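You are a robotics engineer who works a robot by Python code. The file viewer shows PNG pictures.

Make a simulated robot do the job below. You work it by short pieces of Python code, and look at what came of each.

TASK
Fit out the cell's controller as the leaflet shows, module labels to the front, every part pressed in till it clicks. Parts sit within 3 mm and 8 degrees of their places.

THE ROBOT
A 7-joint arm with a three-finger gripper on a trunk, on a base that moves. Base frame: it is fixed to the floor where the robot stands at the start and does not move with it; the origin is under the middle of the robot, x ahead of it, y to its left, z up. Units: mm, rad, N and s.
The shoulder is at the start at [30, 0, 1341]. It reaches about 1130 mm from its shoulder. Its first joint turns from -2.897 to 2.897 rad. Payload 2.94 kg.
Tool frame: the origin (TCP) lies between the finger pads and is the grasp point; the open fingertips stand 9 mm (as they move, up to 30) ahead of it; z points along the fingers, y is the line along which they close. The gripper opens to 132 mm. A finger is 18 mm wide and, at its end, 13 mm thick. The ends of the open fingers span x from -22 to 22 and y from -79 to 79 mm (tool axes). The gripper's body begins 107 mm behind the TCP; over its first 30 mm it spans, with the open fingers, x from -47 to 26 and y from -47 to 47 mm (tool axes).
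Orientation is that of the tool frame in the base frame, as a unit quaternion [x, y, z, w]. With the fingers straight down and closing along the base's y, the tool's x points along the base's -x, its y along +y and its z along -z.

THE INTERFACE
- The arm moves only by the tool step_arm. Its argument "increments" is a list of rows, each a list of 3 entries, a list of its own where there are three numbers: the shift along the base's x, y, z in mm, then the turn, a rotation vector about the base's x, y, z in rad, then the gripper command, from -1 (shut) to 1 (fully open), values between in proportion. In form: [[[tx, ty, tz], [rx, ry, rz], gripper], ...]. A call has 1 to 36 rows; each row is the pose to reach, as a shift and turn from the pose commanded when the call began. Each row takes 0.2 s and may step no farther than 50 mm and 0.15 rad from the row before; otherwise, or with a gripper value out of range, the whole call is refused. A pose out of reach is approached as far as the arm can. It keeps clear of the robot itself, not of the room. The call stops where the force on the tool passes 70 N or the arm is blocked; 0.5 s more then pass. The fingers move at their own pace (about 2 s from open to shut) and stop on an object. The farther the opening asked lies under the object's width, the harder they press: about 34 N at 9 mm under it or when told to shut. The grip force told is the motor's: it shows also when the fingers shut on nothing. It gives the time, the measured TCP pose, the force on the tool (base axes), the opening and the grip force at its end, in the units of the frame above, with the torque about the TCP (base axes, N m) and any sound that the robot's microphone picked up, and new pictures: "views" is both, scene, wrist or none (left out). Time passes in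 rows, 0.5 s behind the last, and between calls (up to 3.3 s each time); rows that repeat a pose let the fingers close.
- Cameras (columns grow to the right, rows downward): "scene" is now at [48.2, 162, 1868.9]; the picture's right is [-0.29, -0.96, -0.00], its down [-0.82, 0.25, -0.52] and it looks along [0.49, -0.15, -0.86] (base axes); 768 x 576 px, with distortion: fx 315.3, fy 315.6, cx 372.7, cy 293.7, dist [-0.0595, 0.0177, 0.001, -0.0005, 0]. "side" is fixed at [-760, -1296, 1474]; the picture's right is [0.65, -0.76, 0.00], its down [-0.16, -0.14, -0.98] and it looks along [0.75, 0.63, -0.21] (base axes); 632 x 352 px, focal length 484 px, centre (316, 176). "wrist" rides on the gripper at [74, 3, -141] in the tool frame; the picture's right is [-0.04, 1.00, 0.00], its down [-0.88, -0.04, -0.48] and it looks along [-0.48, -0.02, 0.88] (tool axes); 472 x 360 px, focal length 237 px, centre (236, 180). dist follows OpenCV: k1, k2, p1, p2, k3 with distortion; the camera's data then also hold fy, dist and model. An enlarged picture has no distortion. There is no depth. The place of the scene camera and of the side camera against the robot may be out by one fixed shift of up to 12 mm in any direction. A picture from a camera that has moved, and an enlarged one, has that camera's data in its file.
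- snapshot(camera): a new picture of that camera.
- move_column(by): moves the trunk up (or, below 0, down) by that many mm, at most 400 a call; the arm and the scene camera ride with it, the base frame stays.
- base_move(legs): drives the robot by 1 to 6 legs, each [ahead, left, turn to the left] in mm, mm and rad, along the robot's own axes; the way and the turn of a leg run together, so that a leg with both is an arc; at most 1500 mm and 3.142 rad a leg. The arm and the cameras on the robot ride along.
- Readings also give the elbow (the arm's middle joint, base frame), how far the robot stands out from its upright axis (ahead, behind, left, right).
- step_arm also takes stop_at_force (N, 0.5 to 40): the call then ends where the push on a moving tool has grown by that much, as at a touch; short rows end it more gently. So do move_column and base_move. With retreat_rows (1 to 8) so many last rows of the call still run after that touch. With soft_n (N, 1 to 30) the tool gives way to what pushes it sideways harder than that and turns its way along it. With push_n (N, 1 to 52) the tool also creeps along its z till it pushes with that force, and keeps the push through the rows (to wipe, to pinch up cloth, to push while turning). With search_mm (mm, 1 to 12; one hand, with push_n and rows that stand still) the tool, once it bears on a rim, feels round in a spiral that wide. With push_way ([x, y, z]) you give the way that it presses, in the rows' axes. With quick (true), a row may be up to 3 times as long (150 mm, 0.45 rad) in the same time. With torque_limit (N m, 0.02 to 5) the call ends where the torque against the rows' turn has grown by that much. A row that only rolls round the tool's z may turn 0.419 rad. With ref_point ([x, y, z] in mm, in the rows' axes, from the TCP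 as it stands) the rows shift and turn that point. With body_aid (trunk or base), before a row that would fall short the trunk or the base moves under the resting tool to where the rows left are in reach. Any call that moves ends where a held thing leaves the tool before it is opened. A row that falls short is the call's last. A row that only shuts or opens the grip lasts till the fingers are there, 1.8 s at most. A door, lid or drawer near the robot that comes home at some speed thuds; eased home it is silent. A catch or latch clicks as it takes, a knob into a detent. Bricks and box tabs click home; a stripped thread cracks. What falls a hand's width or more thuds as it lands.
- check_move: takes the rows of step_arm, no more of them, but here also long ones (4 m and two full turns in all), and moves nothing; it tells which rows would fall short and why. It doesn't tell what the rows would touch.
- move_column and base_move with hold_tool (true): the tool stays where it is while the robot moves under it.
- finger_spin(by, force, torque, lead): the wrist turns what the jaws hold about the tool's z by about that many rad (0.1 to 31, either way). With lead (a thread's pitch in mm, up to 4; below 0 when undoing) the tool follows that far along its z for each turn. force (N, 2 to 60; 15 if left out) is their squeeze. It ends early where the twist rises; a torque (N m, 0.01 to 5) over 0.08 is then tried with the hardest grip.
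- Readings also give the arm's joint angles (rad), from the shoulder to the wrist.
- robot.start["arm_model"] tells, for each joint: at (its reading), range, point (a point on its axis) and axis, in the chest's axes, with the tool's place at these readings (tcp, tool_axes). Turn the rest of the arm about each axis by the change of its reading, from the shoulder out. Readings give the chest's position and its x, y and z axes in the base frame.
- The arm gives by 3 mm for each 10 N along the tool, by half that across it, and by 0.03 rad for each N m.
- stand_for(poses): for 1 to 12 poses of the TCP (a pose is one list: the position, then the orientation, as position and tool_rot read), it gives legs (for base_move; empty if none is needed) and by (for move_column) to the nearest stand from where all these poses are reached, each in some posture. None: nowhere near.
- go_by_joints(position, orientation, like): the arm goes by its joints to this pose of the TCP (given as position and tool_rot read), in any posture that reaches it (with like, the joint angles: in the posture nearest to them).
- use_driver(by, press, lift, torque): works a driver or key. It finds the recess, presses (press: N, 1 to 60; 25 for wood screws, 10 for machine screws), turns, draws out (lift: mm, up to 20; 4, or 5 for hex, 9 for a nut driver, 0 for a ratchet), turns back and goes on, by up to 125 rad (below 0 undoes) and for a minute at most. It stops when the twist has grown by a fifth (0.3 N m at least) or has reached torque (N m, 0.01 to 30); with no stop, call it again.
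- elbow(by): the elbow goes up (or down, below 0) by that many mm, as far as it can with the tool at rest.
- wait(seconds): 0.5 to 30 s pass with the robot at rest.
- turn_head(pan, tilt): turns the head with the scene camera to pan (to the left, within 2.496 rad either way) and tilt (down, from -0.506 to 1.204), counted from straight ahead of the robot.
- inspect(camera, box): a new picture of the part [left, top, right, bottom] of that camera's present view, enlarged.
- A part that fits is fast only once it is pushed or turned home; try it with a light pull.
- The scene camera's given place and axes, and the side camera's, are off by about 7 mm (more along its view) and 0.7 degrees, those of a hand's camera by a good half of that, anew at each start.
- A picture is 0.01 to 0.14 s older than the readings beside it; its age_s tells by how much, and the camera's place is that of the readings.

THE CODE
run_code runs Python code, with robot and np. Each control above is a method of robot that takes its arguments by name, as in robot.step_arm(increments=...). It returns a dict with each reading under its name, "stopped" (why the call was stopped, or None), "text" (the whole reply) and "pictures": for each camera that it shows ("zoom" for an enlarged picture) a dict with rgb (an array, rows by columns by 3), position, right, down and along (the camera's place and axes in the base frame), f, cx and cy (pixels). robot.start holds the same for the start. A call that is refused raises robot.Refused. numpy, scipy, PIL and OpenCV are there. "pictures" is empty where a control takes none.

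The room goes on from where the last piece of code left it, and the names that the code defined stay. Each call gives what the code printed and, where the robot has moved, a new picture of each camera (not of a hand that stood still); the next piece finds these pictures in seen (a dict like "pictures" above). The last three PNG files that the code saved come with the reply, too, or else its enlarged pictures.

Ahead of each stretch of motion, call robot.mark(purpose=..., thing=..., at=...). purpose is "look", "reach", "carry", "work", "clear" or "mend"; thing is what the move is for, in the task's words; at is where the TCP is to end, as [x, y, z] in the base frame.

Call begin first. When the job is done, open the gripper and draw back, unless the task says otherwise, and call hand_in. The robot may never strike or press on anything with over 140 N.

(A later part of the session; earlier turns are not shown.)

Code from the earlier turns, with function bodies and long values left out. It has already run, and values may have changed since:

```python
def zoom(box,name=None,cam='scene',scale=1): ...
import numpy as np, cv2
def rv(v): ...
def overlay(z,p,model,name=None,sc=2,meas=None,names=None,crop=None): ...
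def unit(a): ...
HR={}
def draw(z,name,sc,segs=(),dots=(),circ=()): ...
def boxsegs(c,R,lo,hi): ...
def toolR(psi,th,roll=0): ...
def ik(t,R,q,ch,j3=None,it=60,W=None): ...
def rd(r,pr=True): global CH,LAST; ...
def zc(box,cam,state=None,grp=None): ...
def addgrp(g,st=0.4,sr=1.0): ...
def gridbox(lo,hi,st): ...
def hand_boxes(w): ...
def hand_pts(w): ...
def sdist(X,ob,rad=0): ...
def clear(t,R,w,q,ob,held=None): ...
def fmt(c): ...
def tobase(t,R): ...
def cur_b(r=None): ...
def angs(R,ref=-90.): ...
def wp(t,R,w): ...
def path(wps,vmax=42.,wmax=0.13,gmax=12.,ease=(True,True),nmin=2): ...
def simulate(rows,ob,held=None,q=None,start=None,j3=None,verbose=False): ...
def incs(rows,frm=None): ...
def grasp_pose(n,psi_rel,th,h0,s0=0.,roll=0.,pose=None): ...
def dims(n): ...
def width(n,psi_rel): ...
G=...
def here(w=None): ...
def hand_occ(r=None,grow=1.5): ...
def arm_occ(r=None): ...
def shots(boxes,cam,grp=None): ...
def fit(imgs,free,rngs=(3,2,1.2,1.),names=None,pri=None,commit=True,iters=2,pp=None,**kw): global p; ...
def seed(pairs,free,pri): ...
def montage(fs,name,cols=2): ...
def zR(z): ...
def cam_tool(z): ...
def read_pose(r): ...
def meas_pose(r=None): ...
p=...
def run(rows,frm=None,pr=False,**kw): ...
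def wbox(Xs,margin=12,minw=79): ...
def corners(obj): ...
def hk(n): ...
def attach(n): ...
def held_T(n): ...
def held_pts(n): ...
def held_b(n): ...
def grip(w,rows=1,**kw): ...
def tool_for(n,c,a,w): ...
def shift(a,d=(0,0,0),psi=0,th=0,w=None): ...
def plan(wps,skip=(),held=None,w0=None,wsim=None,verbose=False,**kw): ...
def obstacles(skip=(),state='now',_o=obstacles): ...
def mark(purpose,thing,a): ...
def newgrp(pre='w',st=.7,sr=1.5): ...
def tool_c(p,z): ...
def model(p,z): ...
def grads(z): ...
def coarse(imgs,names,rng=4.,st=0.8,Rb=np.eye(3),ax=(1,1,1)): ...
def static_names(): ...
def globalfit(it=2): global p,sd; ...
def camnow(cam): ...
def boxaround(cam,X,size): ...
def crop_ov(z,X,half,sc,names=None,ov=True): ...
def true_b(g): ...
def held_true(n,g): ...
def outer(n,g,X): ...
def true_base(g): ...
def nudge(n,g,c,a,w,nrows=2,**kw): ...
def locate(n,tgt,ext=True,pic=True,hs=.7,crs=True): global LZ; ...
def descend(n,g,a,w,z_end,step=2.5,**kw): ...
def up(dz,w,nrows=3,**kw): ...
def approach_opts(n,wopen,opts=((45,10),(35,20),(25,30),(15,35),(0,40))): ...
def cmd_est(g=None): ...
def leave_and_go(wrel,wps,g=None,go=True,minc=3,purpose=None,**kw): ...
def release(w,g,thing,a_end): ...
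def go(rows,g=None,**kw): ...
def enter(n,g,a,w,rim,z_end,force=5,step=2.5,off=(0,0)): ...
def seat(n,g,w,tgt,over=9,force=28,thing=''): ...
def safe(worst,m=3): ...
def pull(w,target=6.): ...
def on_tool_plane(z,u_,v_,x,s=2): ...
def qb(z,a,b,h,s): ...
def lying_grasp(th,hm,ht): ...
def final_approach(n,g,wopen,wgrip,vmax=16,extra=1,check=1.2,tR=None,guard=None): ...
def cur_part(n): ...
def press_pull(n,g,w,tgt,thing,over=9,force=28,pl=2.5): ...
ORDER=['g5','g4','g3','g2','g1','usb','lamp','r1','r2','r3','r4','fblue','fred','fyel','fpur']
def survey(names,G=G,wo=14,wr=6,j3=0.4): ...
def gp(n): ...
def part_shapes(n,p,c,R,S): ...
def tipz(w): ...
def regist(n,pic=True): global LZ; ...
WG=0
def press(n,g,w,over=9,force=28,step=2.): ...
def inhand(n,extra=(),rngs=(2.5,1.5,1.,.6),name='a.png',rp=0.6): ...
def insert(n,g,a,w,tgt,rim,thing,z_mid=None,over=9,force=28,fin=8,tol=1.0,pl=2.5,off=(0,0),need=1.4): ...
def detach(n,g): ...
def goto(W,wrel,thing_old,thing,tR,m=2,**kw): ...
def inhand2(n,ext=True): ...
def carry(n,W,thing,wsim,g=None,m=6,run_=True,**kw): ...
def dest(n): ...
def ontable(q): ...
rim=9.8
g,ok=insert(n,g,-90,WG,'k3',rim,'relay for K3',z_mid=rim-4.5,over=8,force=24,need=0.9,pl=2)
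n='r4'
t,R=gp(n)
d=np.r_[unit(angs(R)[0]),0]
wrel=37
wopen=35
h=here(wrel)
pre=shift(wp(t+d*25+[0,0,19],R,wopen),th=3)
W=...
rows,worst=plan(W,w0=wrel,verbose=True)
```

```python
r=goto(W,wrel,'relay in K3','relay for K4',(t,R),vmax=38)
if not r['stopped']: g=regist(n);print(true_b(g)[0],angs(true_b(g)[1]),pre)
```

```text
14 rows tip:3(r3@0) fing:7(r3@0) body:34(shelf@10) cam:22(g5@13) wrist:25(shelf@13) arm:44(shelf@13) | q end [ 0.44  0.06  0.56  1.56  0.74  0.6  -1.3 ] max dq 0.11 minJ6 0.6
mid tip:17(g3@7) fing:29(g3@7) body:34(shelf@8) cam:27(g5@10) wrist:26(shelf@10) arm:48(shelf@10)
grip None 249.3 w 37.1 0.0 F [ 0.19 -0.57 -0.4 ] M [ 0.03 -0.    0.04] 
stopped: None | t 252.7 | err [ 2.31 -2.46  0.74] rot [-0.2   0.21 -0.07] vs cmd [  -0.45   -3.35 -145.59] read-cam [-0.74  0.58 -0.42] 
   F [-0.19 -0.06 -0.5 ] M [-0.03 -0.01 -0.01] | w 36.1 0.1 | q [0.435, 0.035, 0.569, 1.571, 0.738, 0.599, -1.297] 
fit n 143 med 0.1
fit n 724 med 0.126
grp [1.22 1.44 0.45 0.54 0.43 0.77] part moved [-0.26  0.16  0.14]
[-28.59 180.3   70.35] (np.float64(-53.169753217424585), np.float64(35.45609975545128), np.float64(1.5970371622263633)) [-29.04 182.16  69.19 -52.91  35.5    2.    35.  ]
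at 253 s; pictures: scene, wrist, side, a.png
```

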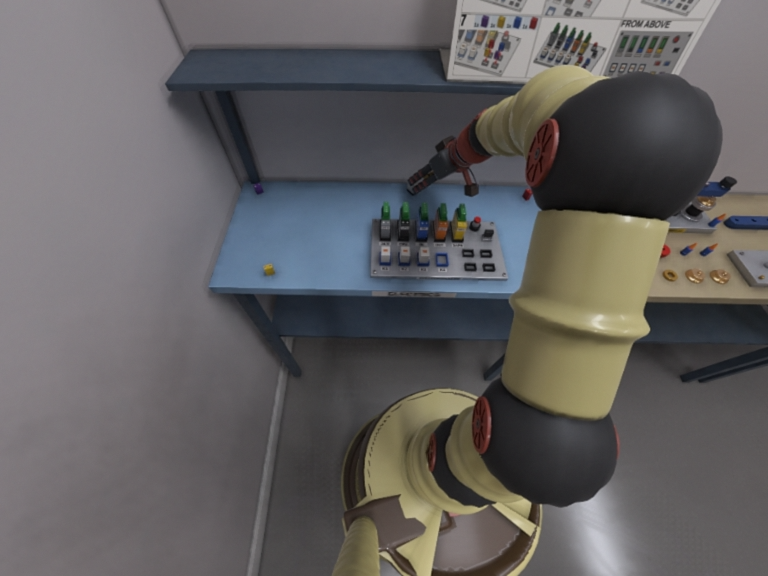

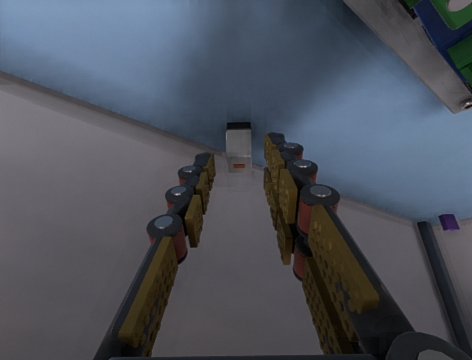

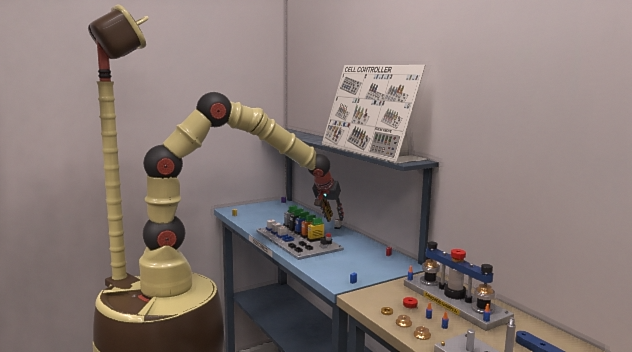

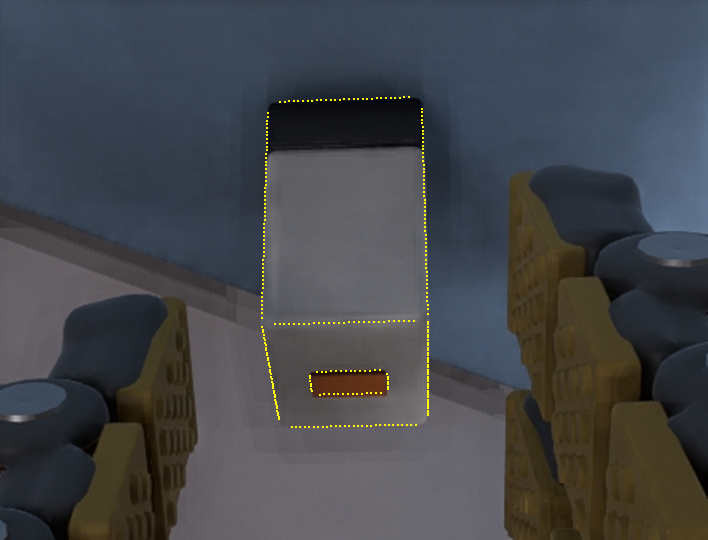

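```python
z1=zoom([270.,140.,400.,250.],cam='side');z2=zoom([400.,110.,540.,240.],cam='scene')
from PIL import Image
montage([Image.fromarray(z1['rgb'].astype('uint8')).resize((z1['rgb'].shape[1]*3//2,z1['rgb'].shape[0]*3//2)),Image.fromarray(z2['rgb'].astype('uint8'))],'b.png')
t0,R0=true_b(g);print(fmt(clear(t0,R0,35,np.array(LAST['joint angles']),obstacles())))
```

```text
tip:14(r4) fing:34(r4) body:50(g3) cam:23(g5) wrist:25(shelf) arm:45(shelf)
at 253 s; pictures: b.png
```

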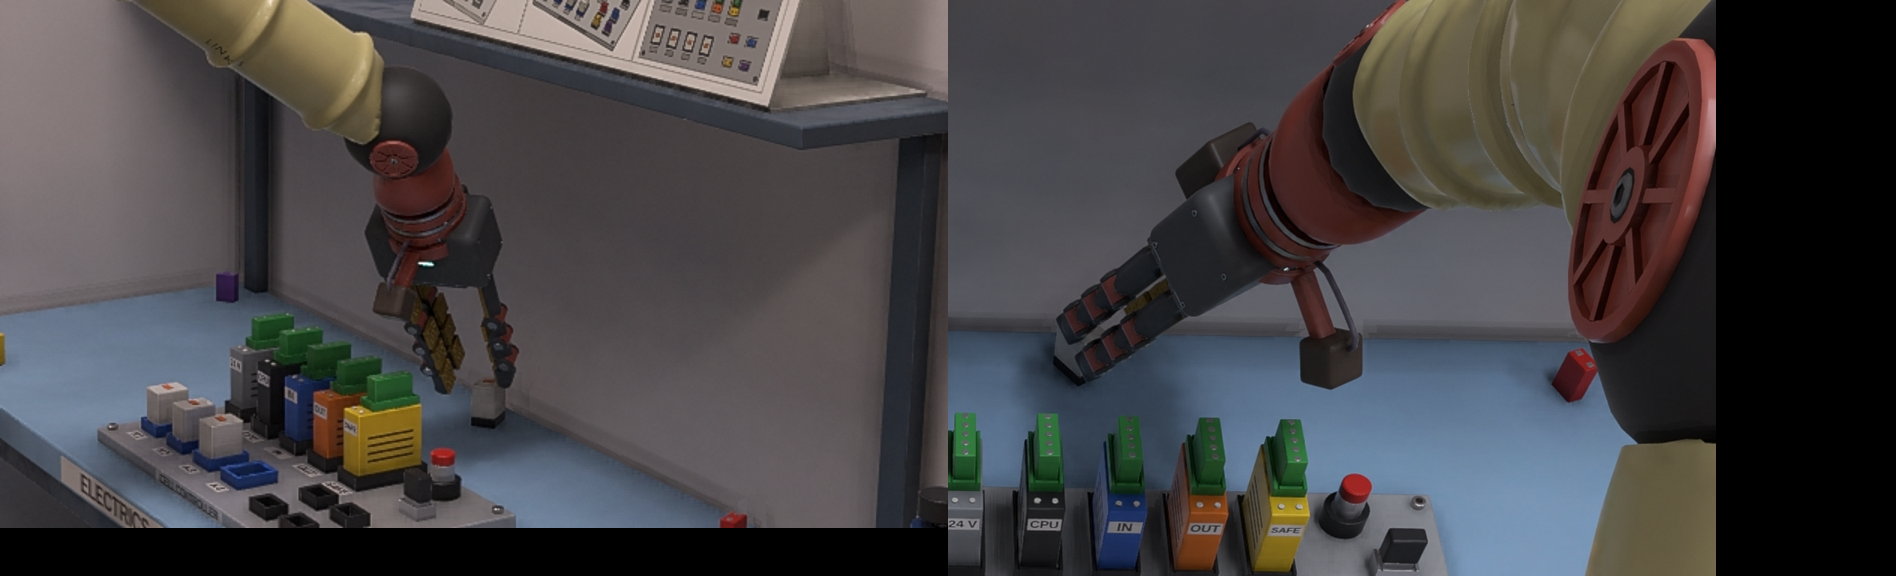

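```python
def square(n,g,ax,rngs=(1.,.6),ext=True):
    """part lies flat against the pads: its axis ax is along the tool's y"""
    c,Rh=held_T(n);y=Rh[:,ax];tgt=np.array([0,np.sign(y[1]),0.]);w_=np.cross(y,tgt)
    top=c+Rh@[0,0,dims(n)[2]*.8];Rn=rv(w_/max(np.linalg.norm(w_),1e-9)*np.arcsin(np.linalg.norm(w_)))@Rh
    cn=top-Rn@[0,0,dims(n)[2]*.8];cn[1]=0;HR[n]=Rn;p.update(zip(hk(n),np.r_[cn,0,0,0]))
    zz=shots([wbox(corners(n))],'wrist',g)
    for z in zz: z['tg']=g
    for s in zz[0]['occ']: s['grow']=0.
    pri={k:(p[k],.8) for k in hk(n)};pri[n+'_hy']=(0,.2);pri[n+'_hrx']=(0,.15);pri[n+'_hrz']=(0,.15)
    q,sd=fit(zz,hk(n),rngs=rngs,names=[n],pri=pri,extra=ontable)
    print(np.array([p[k] for k in hk(n)]),held_true(n,g))
    X=corners(n).mean(0);ex,_=outer(n,g,X)
    montage([overlay(zz[0],p,model,None,1.7),crop_ov(ex[1],X,110,3.4)],'a.png')
final_approach(n,g,wopen,WG,vmax=11)
g=inhand2(n);print(held_true(n,g), angs(true_b(g)[1]), true_b(g)[0]-t)
square(n,g,1)
```

```text
final 6 tip:6(r4@4) fing:7(r4@5) body:47(g3@2) cam:12(g5@5) wrist:15(shelf@5) arm:21(shelf@5)
stopped: None | t 256.4 | err [ 1.12 -0.57  0.82] rot [ 0.4  -0.31 -0.14] vs cmd [  -1.2    -3.31 -144.35] read-cam [-0.14  1.98  0.  ] 
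   F [ 0.35  0.22 -0.5 ] M [-0.03  0.    0.01] | w 21.2 33.9 | q [0.387, 0.12, 0.539, 1.518, 0.637, 0.579, -1.183] {'mean force': [-0.14, 0.09, -0.04]}
fit n 111 med 0.103
in hand [17.7   0.62 47.94  0.5   0.09 -0.52] change [ 0.6  -0.29 -1.69  0.5   0.09 -0.52] sd [0.32 0.19 0.65 0.44 0.48 0.42] 
   bench (array([-48.66, 211.32,   1.11]), np.float64(-52.594254645697326), array([-0.62, -0.33]))
fit n 38 med 0.174
fit n 460 med 0.105
grp [ 1.21  0.61 -0.91  2.14 -0.52  0.05] in hand [17.42  0.94 48.53] was [17.7   0.62 47.94] moved on bench [-0.03  0.45  1.39]
(array([-50.48, 212.52,  -0.  ]), np.float64(-51.36733406746923), array([-0., -0.])) (np.float64(-52.653424072376964), np.float64(32.70155172695668), np.float64(2.4504388193916884)) [-0.25  0.54  0.06]
fit n 99 med 0.135
[17.6  -0.08 48.15 -0.06 -0.06  0.04] (array([-49.45, 212.82,   0.26]), np.float64(-53.97484396500072), array([-1.54, -1.26]))
at 256 s; pictures: scene, wrist, side, a.png
```

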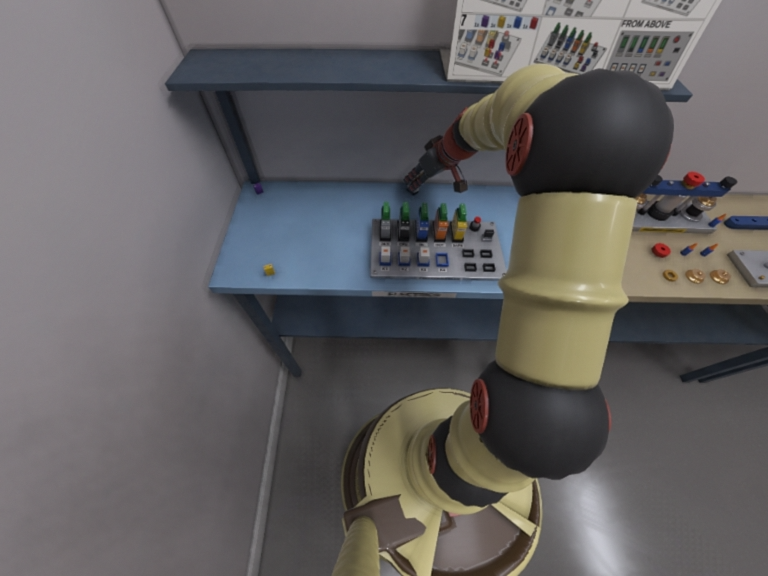

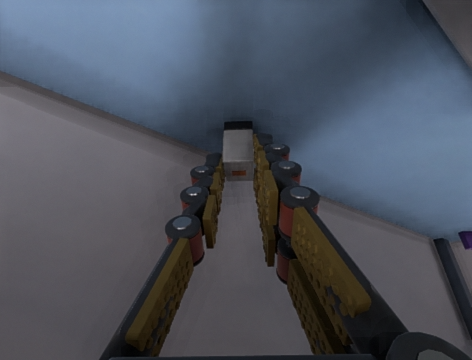

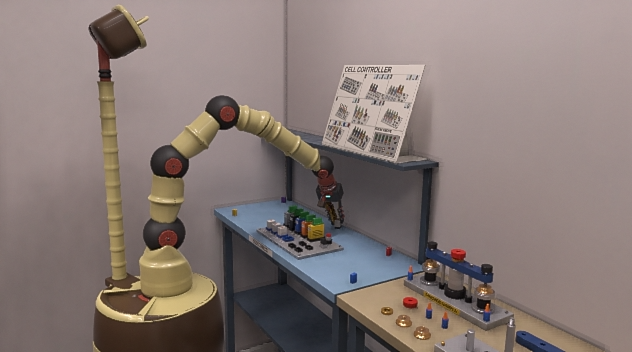

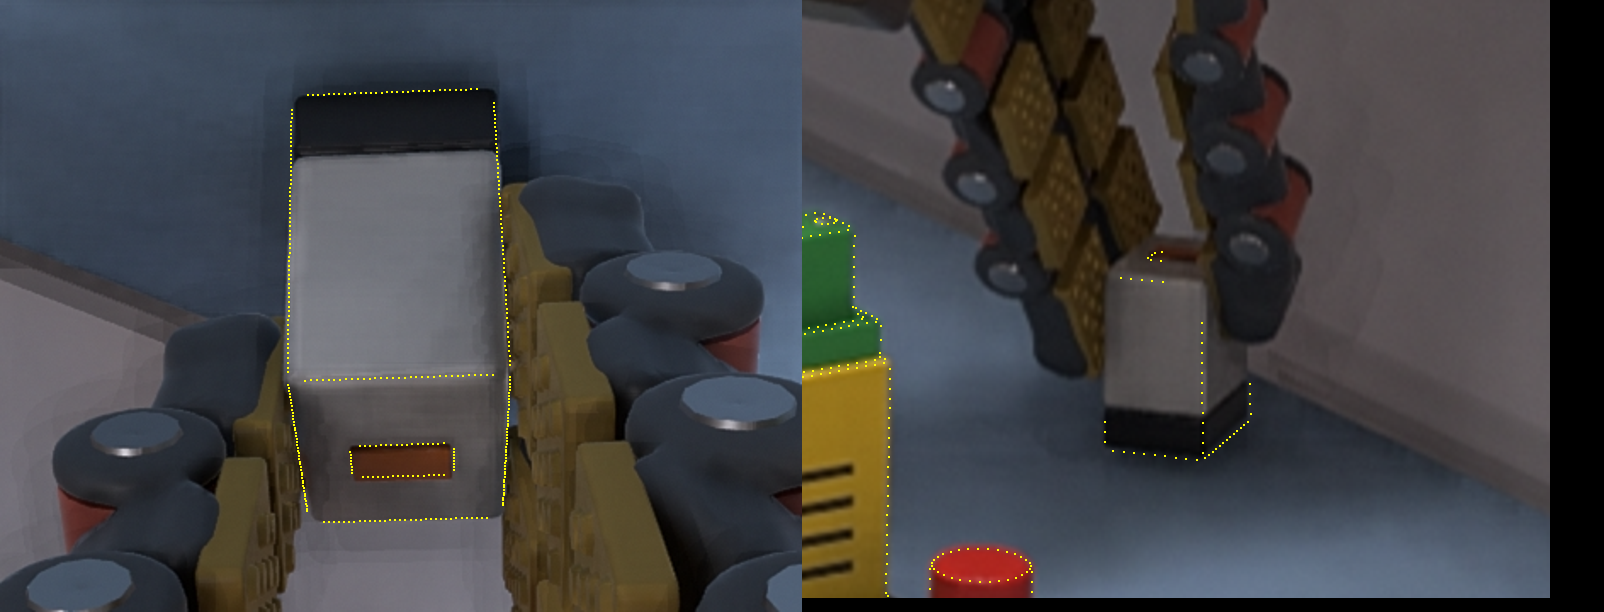

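```python
c0,a0,_=held_true(n,g);D=dest(n);rim=9.8
hh=here(WG);aD=tool_for(n,D+[0,0,rim+5.5],-90,WG);print(hh,aD)
a=tool_for(n,D,-90,21);print(fmt(clear(a[:3],toolR(*a[3:6]),21,np.array(LAST['joint angles']),obstacles())))
W=[shift(hh,[11,-15,17],th=2.5),np.array([-21,165,100,-54,37,2,WG]),np.array([-12,128,152,-57,37,1.5,WG]),np.array([-2,45,182,-68,35,1,WG]),np.array([8,-45,165,-82,33,0.5,WG]),shift(aD,[1.5,-4,45]),shift(aD,[.5,0,18]),aD]
rows,worst=plan(W,held=held_pts(n),w0=WG,wsim=21,verbose=True,vmax=38)
print(robot.check_move(increments=incs(rows,cmd_est(g)))['text'])
```

```text
[-43.23 201.7   51.01 -52.59  32.63   2.58   0.  ] [  8.01 -55.94  77.34 -89.95  32.62   0.09   0.  ]
tip:2(k4) fing:6(r3)
0 [-39.38 196.84  56.11 -52.59  33.56   2.58  21.  ] [ 0.4   0.11  0.55  1.52  0.67  0.58 -1.22] tip:18(table) fing:28(wall) body:47(g3) cam:15(g5) wrist:17(shelf) arm:29(shelf) held:6(table)
1 [-30.52 183.88  71.74 -52.63  35.46   2.56  21.  ] [ 0.43  0.05  0.57  1.56  0.73  0.59 -1.29] tip:33(table) fing:41(wall) body:51(g3) cam:24(g5) wrist:23(shelf) arm:43(shelf) held:21(table)
2 [-21.25 165.71  98.97 -53.95  37.     2.01  21.  ] [ 0.46 -0.02  0.56  1.6   0.75  0.62 -1.3 ] tip:52(wall) fing:52(g3) cam:49(g5) wrist:35(shelf) held:49(table)
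3 [-15.93 147.51 128.82 -55.3   37.     1.72  21.  ] [ 0.47 -0.07  0.53  1.64  0.71  0.65 -1.24] tip:58(g3) fing:52(g3) body:33(shelf) wrist:39(shelf)
4 [-11.35 124.2  154.55 -57.38  36.99   1.47  21.  ] [ 0.48 -0.14  0.51  1.69  0.67  0.68 -1.17] tip:50(g3) fing:49(g3) body:24(shelf) wrist:47(shelf) held:55(g3)
5 [ -7.26  93.13 170.87 -61.2   36.35   1.26  21.  ] [ 0.48 -0.22  0.48  1.76  0.6   0.67 -1.05] tip:42(g3) fing:56(g3) body:41(shelf) held:38(g3)
6 [ -3.61  59.45 180.79 -65.93  35.37   1.08  21.  ] [ 0.47 -0.3   0.46  1.85  0.52  0.66 -0.91] tip:49(g3) held:37(g4)
7 [  0.36  24.38 181.11 -70.76  34.54   0.9   21.  ] [ 0.47 -0.38  0.44  1.94  0.44  0.63 -0.77] tip:52(g4) held:37(g4)
8 [  4.25 -10.46 176.46 -75.36  33.77   0.74  21.  ] [ 0.46 -0.46  0.43  2.03  0.36  0.62 -0.63] held:37(g4)
9 [  7.8  -43.06 166.26 -81.37  33.05   0.53  21.  ] [ 0.44 -0.53  0.42  2.12  0.25  0.59 -0.44] held:55(g4)
10 [  9.26 -57.38 139.78 -88.28  32.68   0.18  21.  ] [ 0.39 -0.55  0.43  2.19  0.11  0.51 -0.18] tip:56(r3) held:49(r3)
11 [  9.   -57.4  106.43 -89.95  32.62   0.09  21.  ] [ 0.38 -0.54  0.48  2.22  0.08  0.42 -0.12] tip:25(r3) fing:42(r3) held:27(r3)
12 [  8.21 -55.94  84.88 -89.95  32.62   0.09  21.  ] [ 0.37 -0.52  0.51  2.23  0.09  0.36 -0.13] tip:12(r3) fing:22(r3) held:13(k4)
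13 [  8.01 -55.94  77.34 -89.95  32.62   0.09  21.  ] [ 0.37 -0.52  0.52  2.24  0.09  0.34 -0.13] tip:12(r3) fing:16(r3) held:5(k4)
14 rows tip:12(r3@13) fing:16(r3@13) body:23(shelf@4) cam:13(g5@0) wrist:16(shelf@0) arm:26(shelf@0) held:3(table@0) | q end [ 0.37 -0.52  0.52  2.24  0.09  0.34 -0.13] max dq 0.25 minJ6 0.34
every row is in reach
at 256 s; pictures: scene, wrist, side
```

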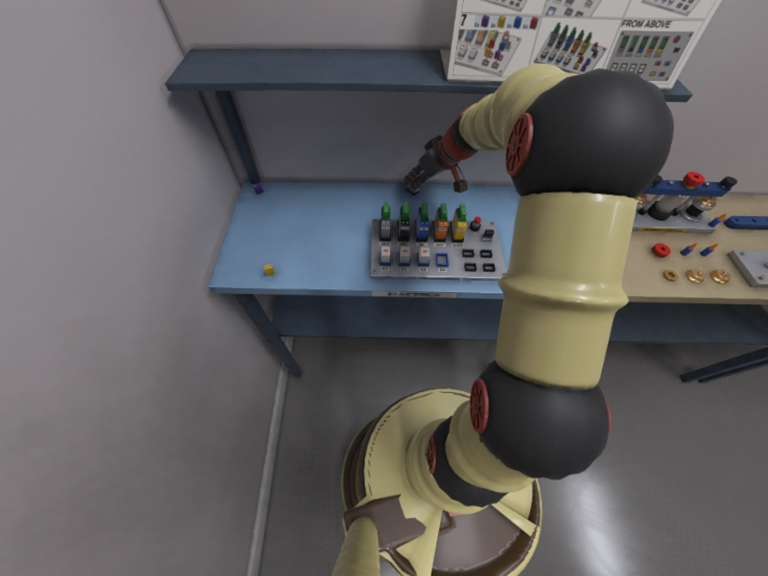

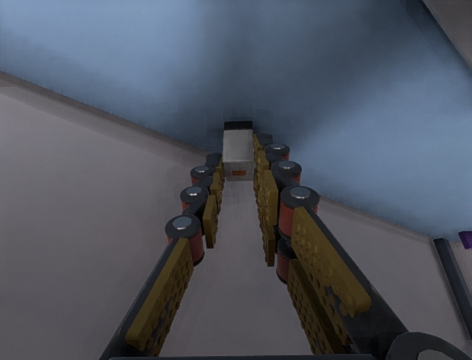

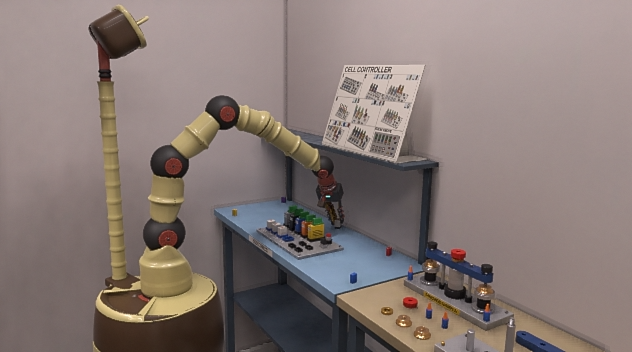

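```python
W=[shift(hh,[11,-15,17],th=2.5),np.array([-21,164,100,-54,37,2,WG]),np.array([-12,124,147,-58,37,1.5,WG]),np.array([-2,45,174,-72,35,1,WG]),np.array([8,-40,158,-86,33,0.3,WG]),shift(aD,[1.5,-3,43]),shift(aD,[.5,0,17]),aD]
r=carry(n,W,'relay for K4',21,g,vmax=34)
if not r['stopped']: g=locate(n,'k4',hs=.8)
```

```text
14 rows tip:12(r3@13) fing:16(r3@13) body:28(shelf@4) cam:13(g5@0) wrist:16(shelf@0) arm:26(shelf@0) held:3(table@0) | q end [ 0.37 -0.51  0.51  2.24  0.09  0.33 -0.13] max dq 0.19 minJ6 0.33
mid tip:23(r3@9) fing:40(r3@9) body:28(shelf@2) cam:45(g5@0) wrist:34(shelf@0) held:27(g4@4)
stopped: None | t 260.2 | err [ 0.22 -0.04 -0.26] rot [-0.39  0.3   0.17] vs cmd [  -2.12   -2.41 -145.37] read-cam [1.01 0.54 1.63] 
   F [-0.53  0.67  0.  ] M [ 0.01 -0.01 -0.02] | w 21.2 33.6 | q [0.363, -0.522, 0.518, 2.232, 0.087, 0.351, -0.122] 
fit n 2418 med 0.123
fit n 8324 med 0.158
grp [-0.38  0.98  1.39 -0.2  -0.58 -1.34] slip [-0.11  0.23 -0.05 -0.76 -0.44  0.05] 
  part-dest [-0.92 -0.9  16.54] yaw -89.54 tilt [ 0.97 -0.08]
at 260 s; pictures: scene, wrist, side, a.png
```

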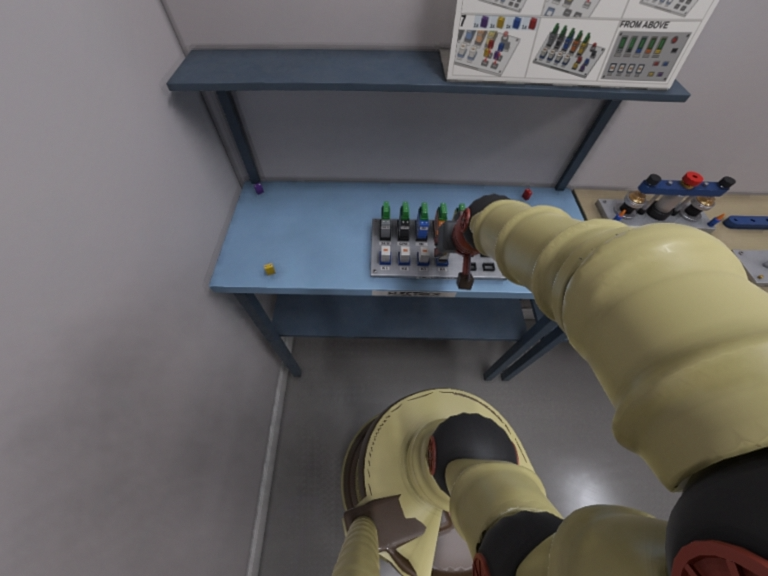

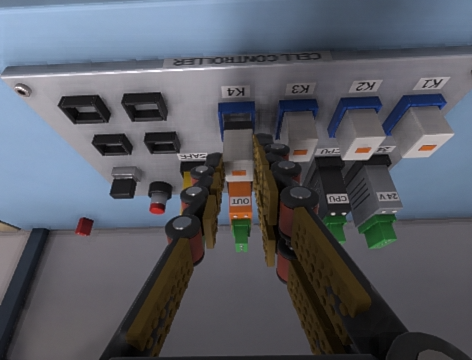

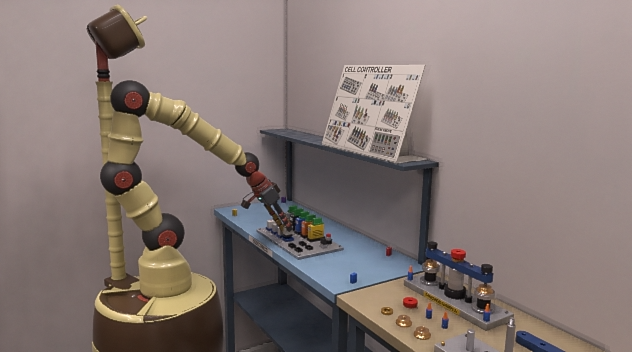

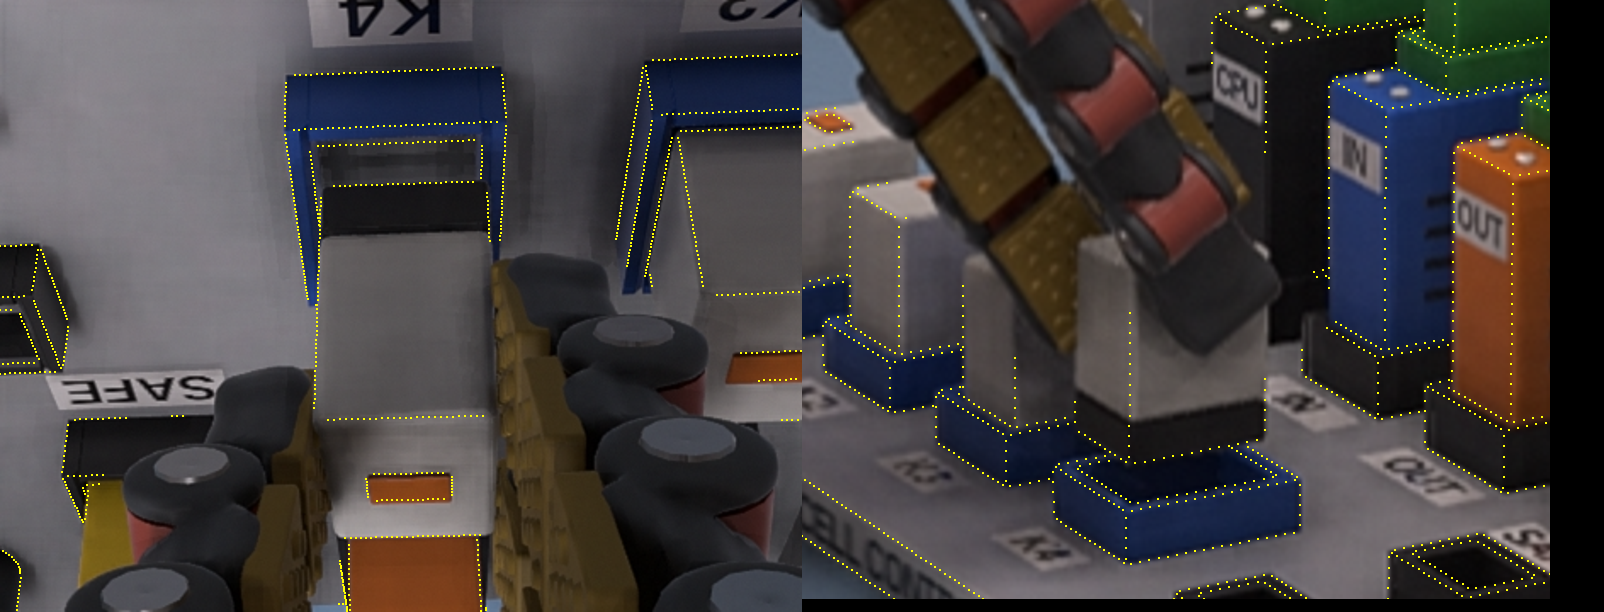

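```python
g=locate(n,'k4',hs=.8)
g,ok=insert(n,g,-90,WG,'k4',rim,'relay for K4',z_mid=rim-4.5,over=8,force=26,need=0.9,pl=3);print(ok)
```

```text
fit n 2424 med 0.123
fit n 8300 med 0.157
grp [-0.37  0.99  1.38 -0.23 -0.58 -1.36] slip [-0.05  0.14  0.04 -0.39 -0.19 -0.19] 
  part-dest [-1.06 -0.83 16.53] yaw -89.18 tilt [ 1.2  -0.27]
stopped: None | t 261.5 | err [1.01 0.68 0.07] rot [ 0.14 -0.17  0.1 ] vs cmd [  -1.74   -2.34 -143.83] read-cam [-1.7  -0.15  1.17] 
   F [-0.8 -3.   4.6] M [-0.05  0.04  0.02] | w 21.2 34.0 | q [0.337, -0.506, 0.529, 2.236, -0.033, 0.321, 0.014] 
fit n 2181 med 0.122
fit n 7843 med 0.163
grp [-0.35  1.18  1.23 -0.28  0.54 -0.66] slip [-0.05  0.02 -0.05 -0.06 -0.05 -0.04] 
  part-dest [0.26 0.06 6.64] yaw -89.87 tilt [-0.16 -0.16]
press -12.6 [-0. -0.] None t 263.2 moved -6.6 F [-2.77 -3.75 15.4 ] M [-0.05  0.1   0.01] w 21.2 33.8 HEARD snap
fit n 1975 med 0.13
fit n 7597 med 0.171
grp [-0.24  1.34  0.49  0.27  1.28 -2.31] slip [-0.01 -0.04 -0.08  0.01 -0.04 -0.1 ] 
  part-dest [0.33 0.01 0.3 ] yaw -89.78 tilt [-0.15 -0.72]
up 11 None t 264.0 moved 0.3 F [-2.35 -1.82 -6.7 ] M [-0.06  0.11  0.05] w 21.2 34.4 
fit n 1980 med 0.111
fit n 7587 med 0.165
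grp [-1.6   0.02  0.47 -1.3  -0.23 -0.59] slip [ 0.03 -0.01 -0.04 -0.01 -0.05 -0.07] 
  part-dest [ 0.3  -0.08  0.48] yaw -89.72 tilt [-0.15 -0.07]
True
at 264 s; pictures: scene, wrist, side, a.png
```

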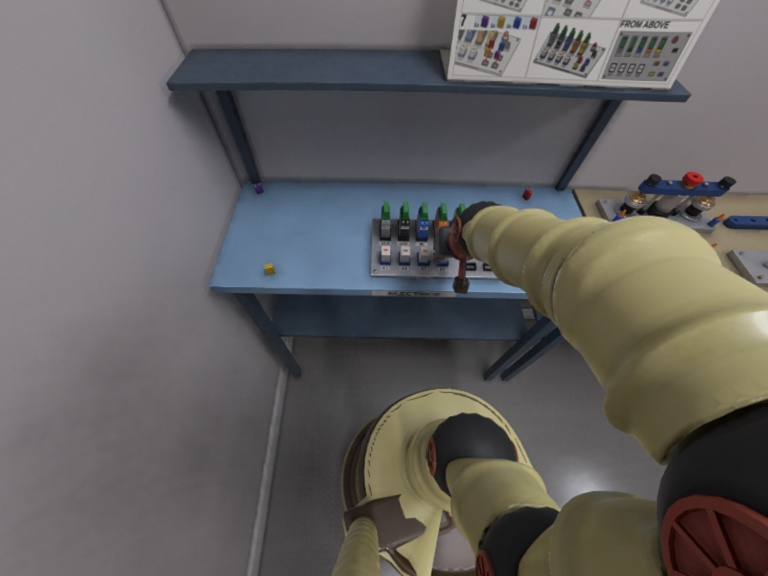

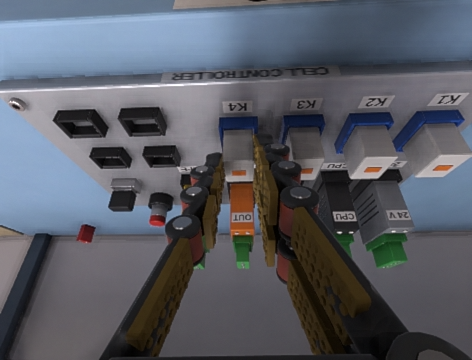

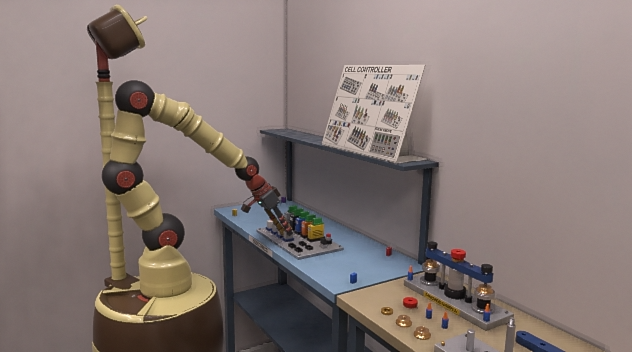

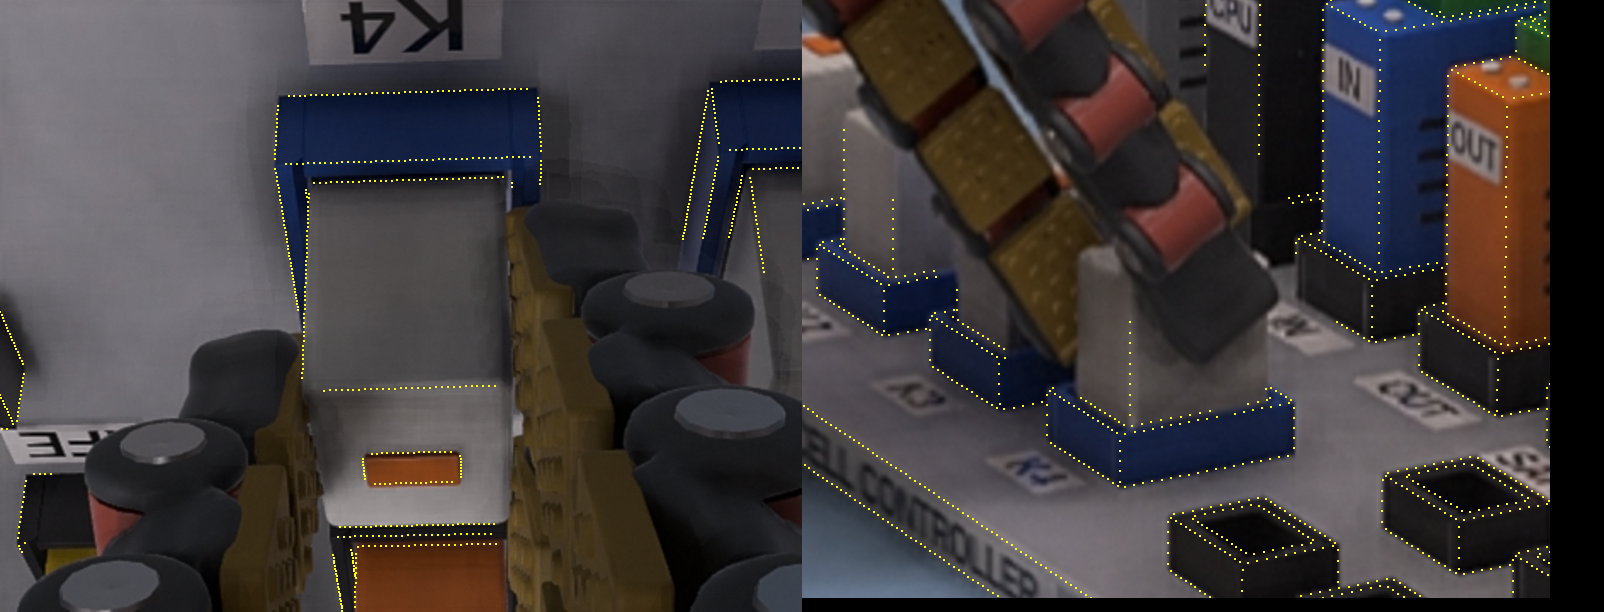

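```python
detach(n,g)
z1=zoom([440.,0.,580.,90.],cam='scene');z2=zoom([590.,0.,730.,90.],cam='scene');z3=zoom([320.,100.,420.,165.],cam='side')
montage([Image.fromarray(z['rgb'].astype('uint8')) for z in(z1,z2)],'a.png');Image.fromarray(z3['rgb'].astype('uint8')).resize((z3['rgb'].shape[1]*2,z3['rgb'].shape[0]*2)).save('b.png')
ORDER[ORDER.index('fblue')],ORDER[ORDER.index('fred')]='X','Y';print(ORDER)
```

```text
['g5', 'g4', 'g3', 'g2', 'g1', 'usb', 'lamp', 'r1', 'r2', 'r3', 'r4', 'X', 'Y', 'fyel', 'fpur']
at 264 s; pictures: a.png, b.png
```

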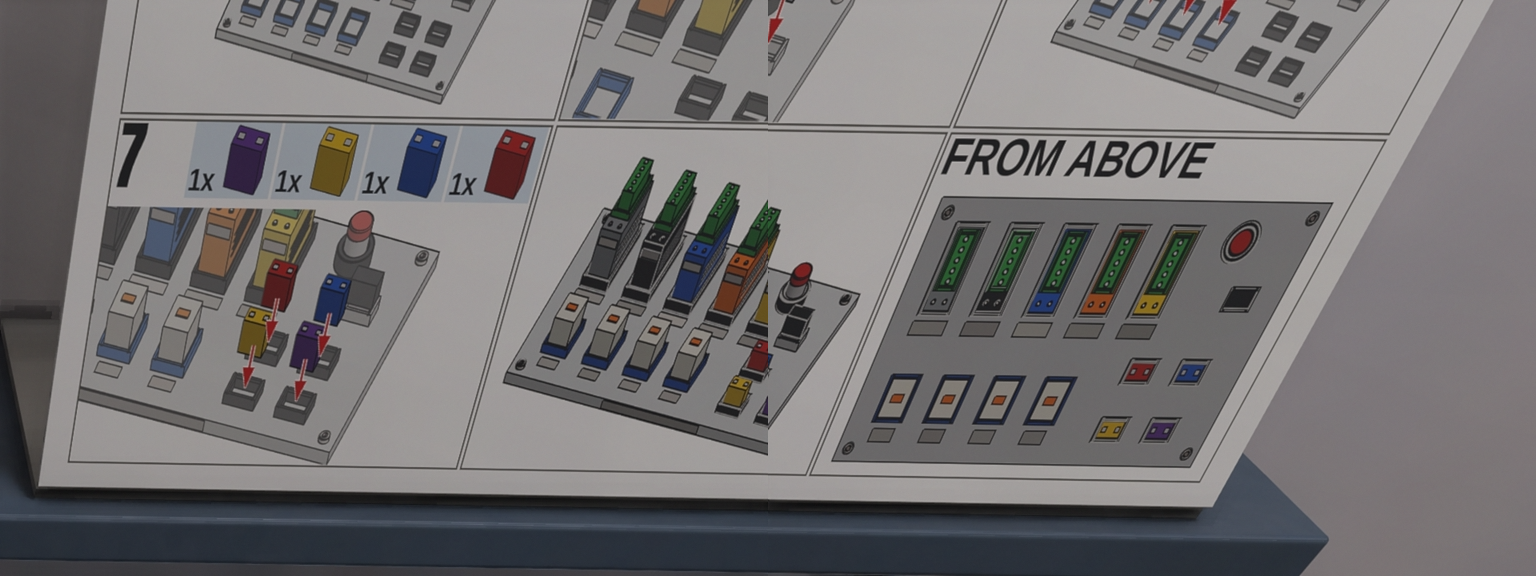

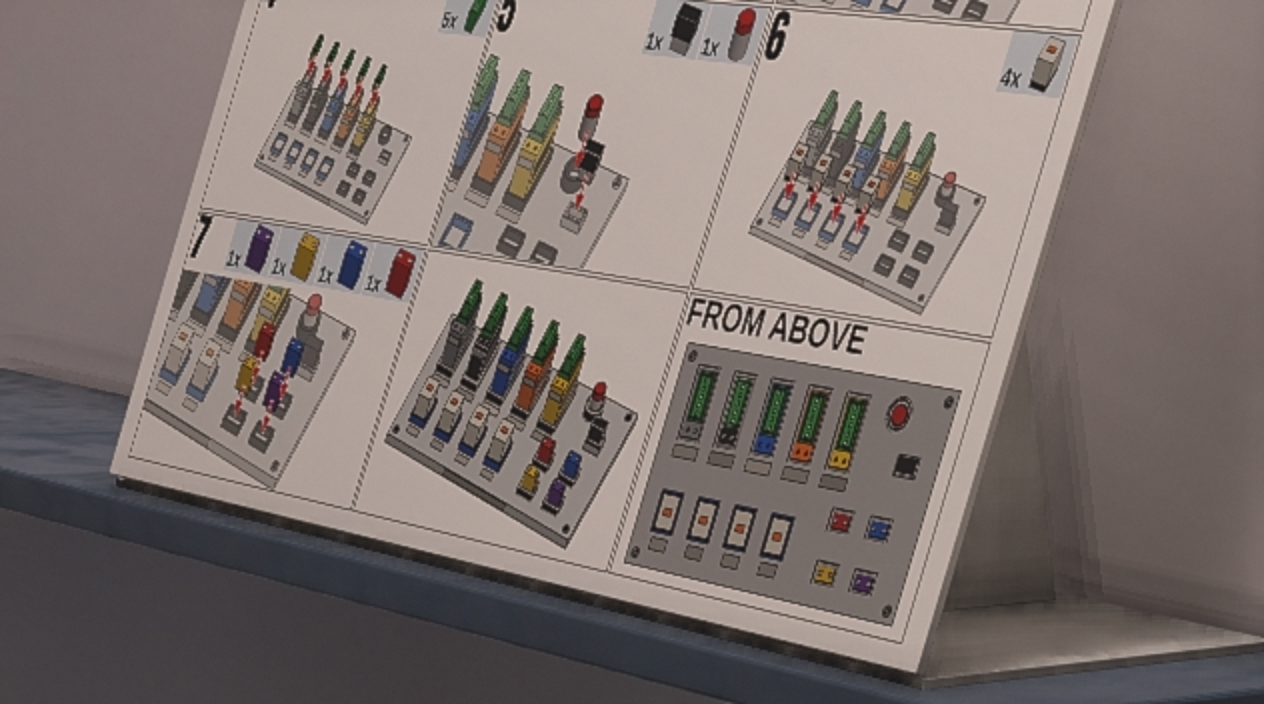

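```python
ORDER[ORDER.index('X')]='fred';ORDER[ORDER.index('Y')]='fblue'
for o in [(0,27,19.5,-2,0),(0,28,19.8,-2,0),(0,29,20,-2,0),(0,28,19.8,-2,0,2),(0,28,19.8,-2,0,-2),(0,28,19,0,0),(0,28,20.5,-3.5,0)]:
    survey(['fred'],{**G,'fred':o})
print()
survey(['fblue','fyel'])
print()
for o in [(-90,29,18,-3,0),(-90,30,18.5,-3,0),(-90,31,18.5,-3,0),(-90,30,18,-2,0),(-90,30,19,-4,0),(180,45,22,-3,0)]:
    survey(['fpur'],{**G,'fpur':o})
```

```text
fred (0, 27, 19.5, -2, 0) pick -68 [ 0.86  0.38  0.4   1.28  0.51  0.85 -1.23]  tip 8.7 tip:9(table) fing:28(table) wrist:10(shelf) arm:22(shelf)
fred (0, 27, 19.5, -2, 0) put  0 [ 0.76  0.07  0.4   1.75  0.46  1.18 -2.24]  tip 1.7 tip:2(f1) fing:18(yellow)
fred (0, 28, 19.8, -2, 0) pick -68 [ 0.87  0.38  0.4   1.3   0.54  0.84 -1.26]  tip 8.7 tip:9(table) fing:28(table) wrist:14(shelf) arm:26(shelf)
fred (0, 28, 19.8, -2, 0) put  0 [ 0.77  0.08  0.4   1.74  0.48  1.19 -2.26]  tip 1.6 tip:2(f1) fing:18(yellow)
fred (0, 29, 20, -2, 0) pick -68 [ 0.87  0.38  0.4   1.31  0.57  0.83 -1.28]  tip 8.6 tip:9(table) fing:27(table) wrist:19(shelf) arm:31(shelf)
fred (0, 29, 20, -2, 0) put  0 [ 0.77  0.08  0.4   1.74  0.49  1.2  -2.27]  tip 1.4 tip:1(f1) fing:18(yellow)
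fred (0, 28, 19.8, -2, 0, 2) pick -68 [ 0.86  0.36  0.4   1.33  0.53  0.79 -1.24]  tip 7.9 tip:8(table) fing:27(table) wrist:17(shelf) arm:30(shelf)
fred (0, 28, 19.8, -2, 0, 2) put  0 [ 0.77  0.08  0.4   1.74  0.48  1.19 -2.26]  tip 1.6 tip:2(f1) fing:18(yellow)
fred (0, 28, 19.8, -2, 0, -2) pick -68 [ 0.88  0.4   0.4   1.26  0.55  0.89 -1.26]  tip 9.1 tip:9(table) fing:28(table) wrist:12(shelf) arm:23(shelf)
fred (0, 28, 19.8, -2, 0, -2) put  0 [ 0.77  0.08  0.4   1.74  0.48  1.19 -2.26]  tip 1.6 tip:2(f1) fing:18(yellow)
fred (0, 28, 19, 0, 0) pick -68 [ 0.87  0.38  0.4   1.3   0.54  0.83 -1.26]  tip 7.9 tip:8(table) fing:27(table) wrist:16(shelf) arm:28(shelf)
fred (0, 28, 19, 0, 0) put  0 [ 0.77  0.08  0.4   1.74  0.47  1.19 -2.26]  tip 1.7 tip:2(f1) fing:18(f2)
fred (0, 28, 20.5, -3.5, 0) pick -68 [ 0.87  0.38  0.4   1.29  0.54  0.84 -1.25]  tip 9.4 tip:9(table) fing:28(table) wrist:13(shelf) arm:25(shelf)
fred (0, 28, 20.5, -3.5, 0) put  0 [ 0.76  0.08  0.4   1.74  0.48  1.19 -2.26]  tip 1.6 tip:2(f1) fing:17(yellow)

fblue (0, 0, 13, 0, 0) pick -77 [ 1.05  0.26  0.4   1.43  0.    1.06 -0.96]  tip 12.1 tip:12(table) fing:34(table)
fblue (0, 0, 13, 0, 0) put  0 [ 0.59 -0.02  0.4   1.8   0.    0.96 -1.84]  tip 3.1 tip:3(f2) fing:14(fred)
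fyel (180, 0, 13, 0, 0) pick -159 [-0.47  0.17  0.4   1.56  0.    1.01  1.98]  tip 12.1 tip:12(table) fing:34(table) cam:60(lwall)
fyel (180, 0, 13, 0, 0) put  -180 [ 0.51 -0.13  0.4   1.94  0.    0.94  1.37]  tip 3.1 tip:3(f3) fing:13(fred)

fpur (-90, 29, 18, -3, 0) pick -52 [-0.29  0.48  0.4   1.12  0.04  0.63 -0.07]  tip 7.0 tip:7(table) fing:26(table) body:52(postL) wrist:10(shelf) arm:17(shelf)
fpur (-90, 29, 18, -3, 0) put  -90 [ 0.75 -0.36  0.4   2.27  0.54  0.42 -0.88]  tip 1.6 tip:2(f4) fing:11(fyel)
fpur (-90, 30, 18.5, -3, 0) pick -52 [-0.29  0.48  0.4   1.14  0.04  0.6  -0.07]  tip 7.1 tip:7(table) fing:26(table) body:55(postL) wrist:14(shelf) arm:21(shelf)
fpur (-90, 30, 18.5, -3, 0) put  -90 [ 0.76 -0.36  0.4   2.28  0.58  0.4  -0.93]  tip 1.6 tip:2(f4) fing:11(fyel)
fpur (-90, 31, 18.5, -3, 0) pick -52 [-0.29  0.47  0.4   1.16  0.05  0.57 -0.08]  tip 6.8 tip:7(table) fing:25(table) body:57(postL) wrist:18(shelf) arm:25(shelf)
fpur (-90, 31, 18.5, -3, 0) put  -90 [ 0.76 -0.37  0.4   2.3   0.63  0.39 -0.99]  tip 1.4 tip:1(f4) fing:11(fyel)
fpur (-90, 30, 18, -2, 0) pick -52 [-0.29  0.47  0.4   1.14  0.04  0.6  -0.07]  tip 6.6 tip:7(table) fing:25(table) body:56(postL) wrist:15(shelf) arm:22(shelf)
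fpur (-90, 30, 18, -2, 0) put  -90 [ 0.76 -0.36  0.4   2.29  0.58  0.4  -0.93]  tip 1.6 tip:2(f4) fing:11(fyel)
fpur (-90, 30, 19, -4, 0) pick -52 [-0.29  0.48  0.4   1.14  0.04  0.6  -0.07]  tip 7.6 tip:8(table) fing:26(table) body:54(postL) wrist:13(shelf) arm:20(shelf)
fpur (-90, 30, 19, -4, 0) put  -90 [ 0.76 -0.36  0.4   2.28  0.58  0.4  -0.93]  tip 1.2 tip:1(f4) fing:11(fyel)
fpur (180, 45, 22, -3, 0) pick -142 [-0.55  1.21  0.4  -0.16 -0.78  1.81  1.64] X tip 5.4 tip:5(postL) fing:-5(lwall) body:-78(lwall) cam:-108(lwall) wrist:-131(lwall) arm:-101(lwall)
fpur (180, 45, 22, -3, 0) put  -180 [ 0.13 -0.02  0.4   2.02 -0.88  1.12  2.32]  tip -1.4 tip:-1(f4) fing:1(fyel) body:53(orange) cam:29(r2)
at 264 s; pictures: none, as the robot has not moved
```

```python
n='fred';G[n]=(0,28.5,19.6,-.7,0);survey([n])
t,R=gp(n);d=np.r_[unit(angs(R)[0]),0];wrel=27.5;wopen=26
h=here(wrel);print(h,wp(t,R,wopen))
pre=shift(wp(t+d*22+[0,0,16],R,wopen),th=2)
W=[shift(h,[.7,-9,27]),np.array([55,-66,100,-88,32,0,27]),np.array([175,-15,100,-80,31,0,26]),np.array([275,105,84,-70,31,0,26]),pre]
rows,worst=plan(W,w0=wrel,verbose=True)
print('  mid',fmt(simulate(rows[2:],obstacles())[0]))
print(fmt(simulate(np.linspace(pre,wp(t,R,wopen),8),obstacles(),q=np.array([.87,.3,.5,1.3,.55,.85,-1.25]))[0]))
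```

```text
fred (0, 28.5, 19.6, -0.7, 0) pick -68 [ 0.87  0.38  0.4   1.31  0.55  0.83 -1.27]  tip 8.3 tip:8(table) fing:27(table) wrist:18(shelf) arm:30(shelf)
fred (0, 28.5, 19.6, -0.7, 0) put  0 [ 0.77  0.08  0.4   1.74  0.48  1.2  -2.27]  tip 2.0 tip:2(f1) fing:18(f2)
[  7.03 -54.    61.84 -90.01  31.88   1.17  27.5 ] [285.14 186.92  46.02 -67.84  28.5   -0.    26.  ]
0 [  7.08 -57.01  70.7  -90.01  31.88   1.17  27.5 ] [ 0.35 -0.5   0.53  2.23  0.    0.33 -0.03] tip:3(r4) fing:9(r3)
1 [ 12.62 -64.15  92.98 -89.83  31.9    1.01  27.45] [ 0.38 -0.53  0.49  2.23  0.05  0.4  -0.09] tip:10(r4) fing:32(r4)
2 [ 51.54 -65.98  99.93 -88.17  32.     0.02  27.03] [ 0.55 -0.54  0.5   2.21  0.32  0.45 -0.51] tip:19(r4) fing:40(r4)
3 [ 92.12 -59.45 100.   -85.91  31.79   0.    26.62] [ 0.69 -0.51  0.55  2.14  0.48  0.51 -0.81] tip:40(f3) fing:56(r4)
4 [129.89 -42.86 100.   -83.43  31.36   0.    26.24] [ 0.79 -0.44  0.58  2.04  0.56  0.58 -1.  ] tip:41(f4) fing:58(f4)
5 [165.24 -21.52 100.   -80.79  31.03   0.    26.02] [ 0.86 -0.36  0.59  1.93  0.6   0.64 -1.13] tip:41(f2) fing:59(f2)
6 [198.31   3.14  99.21 -77.95  31.     0.    26.  ] [ 0.91 -0.26  0.6   1.82  0.62  0.69 -1.23] tip:42(usb) fing:58(usb)
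7 [227.37  32.29  96.11 -75.12  31.     0.    26.  ] [ 0.93 -0.15  0.59  1.7   0.63  0.74 -1.3 ] tip:58(table)
8 [252.48  64.7   91.31 -72.49  31.     0.    26.  ] [ 0.95 -0.04  0.58  1.59  0.63  0.78 -1.34] tip:53(table)
9 [272.78 100.05  84.97 -70.25  31.     0.    26.  ] [ 0.94  0.08  0.55  1.47  0.63  0.82 -1.35] tip:47(table)
10 [286.16 135.65  74.6  -68.74  30.82  -0.    26.  ] [ 0.93  0.19  0.53  1.37  0.61  0.84 -1.35] tip:37(table) fing:55(table) wrist:58(shelf)
11 [291.93 158.51  65.34 -68.04  30.58  -0.    26.  ] [ 0.92  0.26  0.51  1.31  0.6   0.85 -1.33] tip:18(fred) fing:40(fred) wrist:38(shelf) arm:60(shelf)
12 [293.43 166.54  62.02 -67.84  30.5   -0.    26.  ] [ 0.91  0.28  0.51  1.28  0.6   0.85 -1.33] tip:14(fred) fing:34(fred) wrist:32(shelf) arm:52(shelf)
13 rows tip:1(r4@1) fing:5(r3@0) wrist:32(shelf@12) arm:52(shelf@12) | q end [ 0.91  0.28  0.51  1.28  0.6   0.85 -1.33] max dq 0.42 minJ6 0.33
  mid tip:14(fred@10) fing:34(fred@10) wrist:32(shelf@10) arm:52(shelf@10)
tip:7(fred@5) fing:11(fred@7) wrist:18(shelf@7) arm:30(shelf@7)
at 264 s; pictures: none, as the robot has not moved
```

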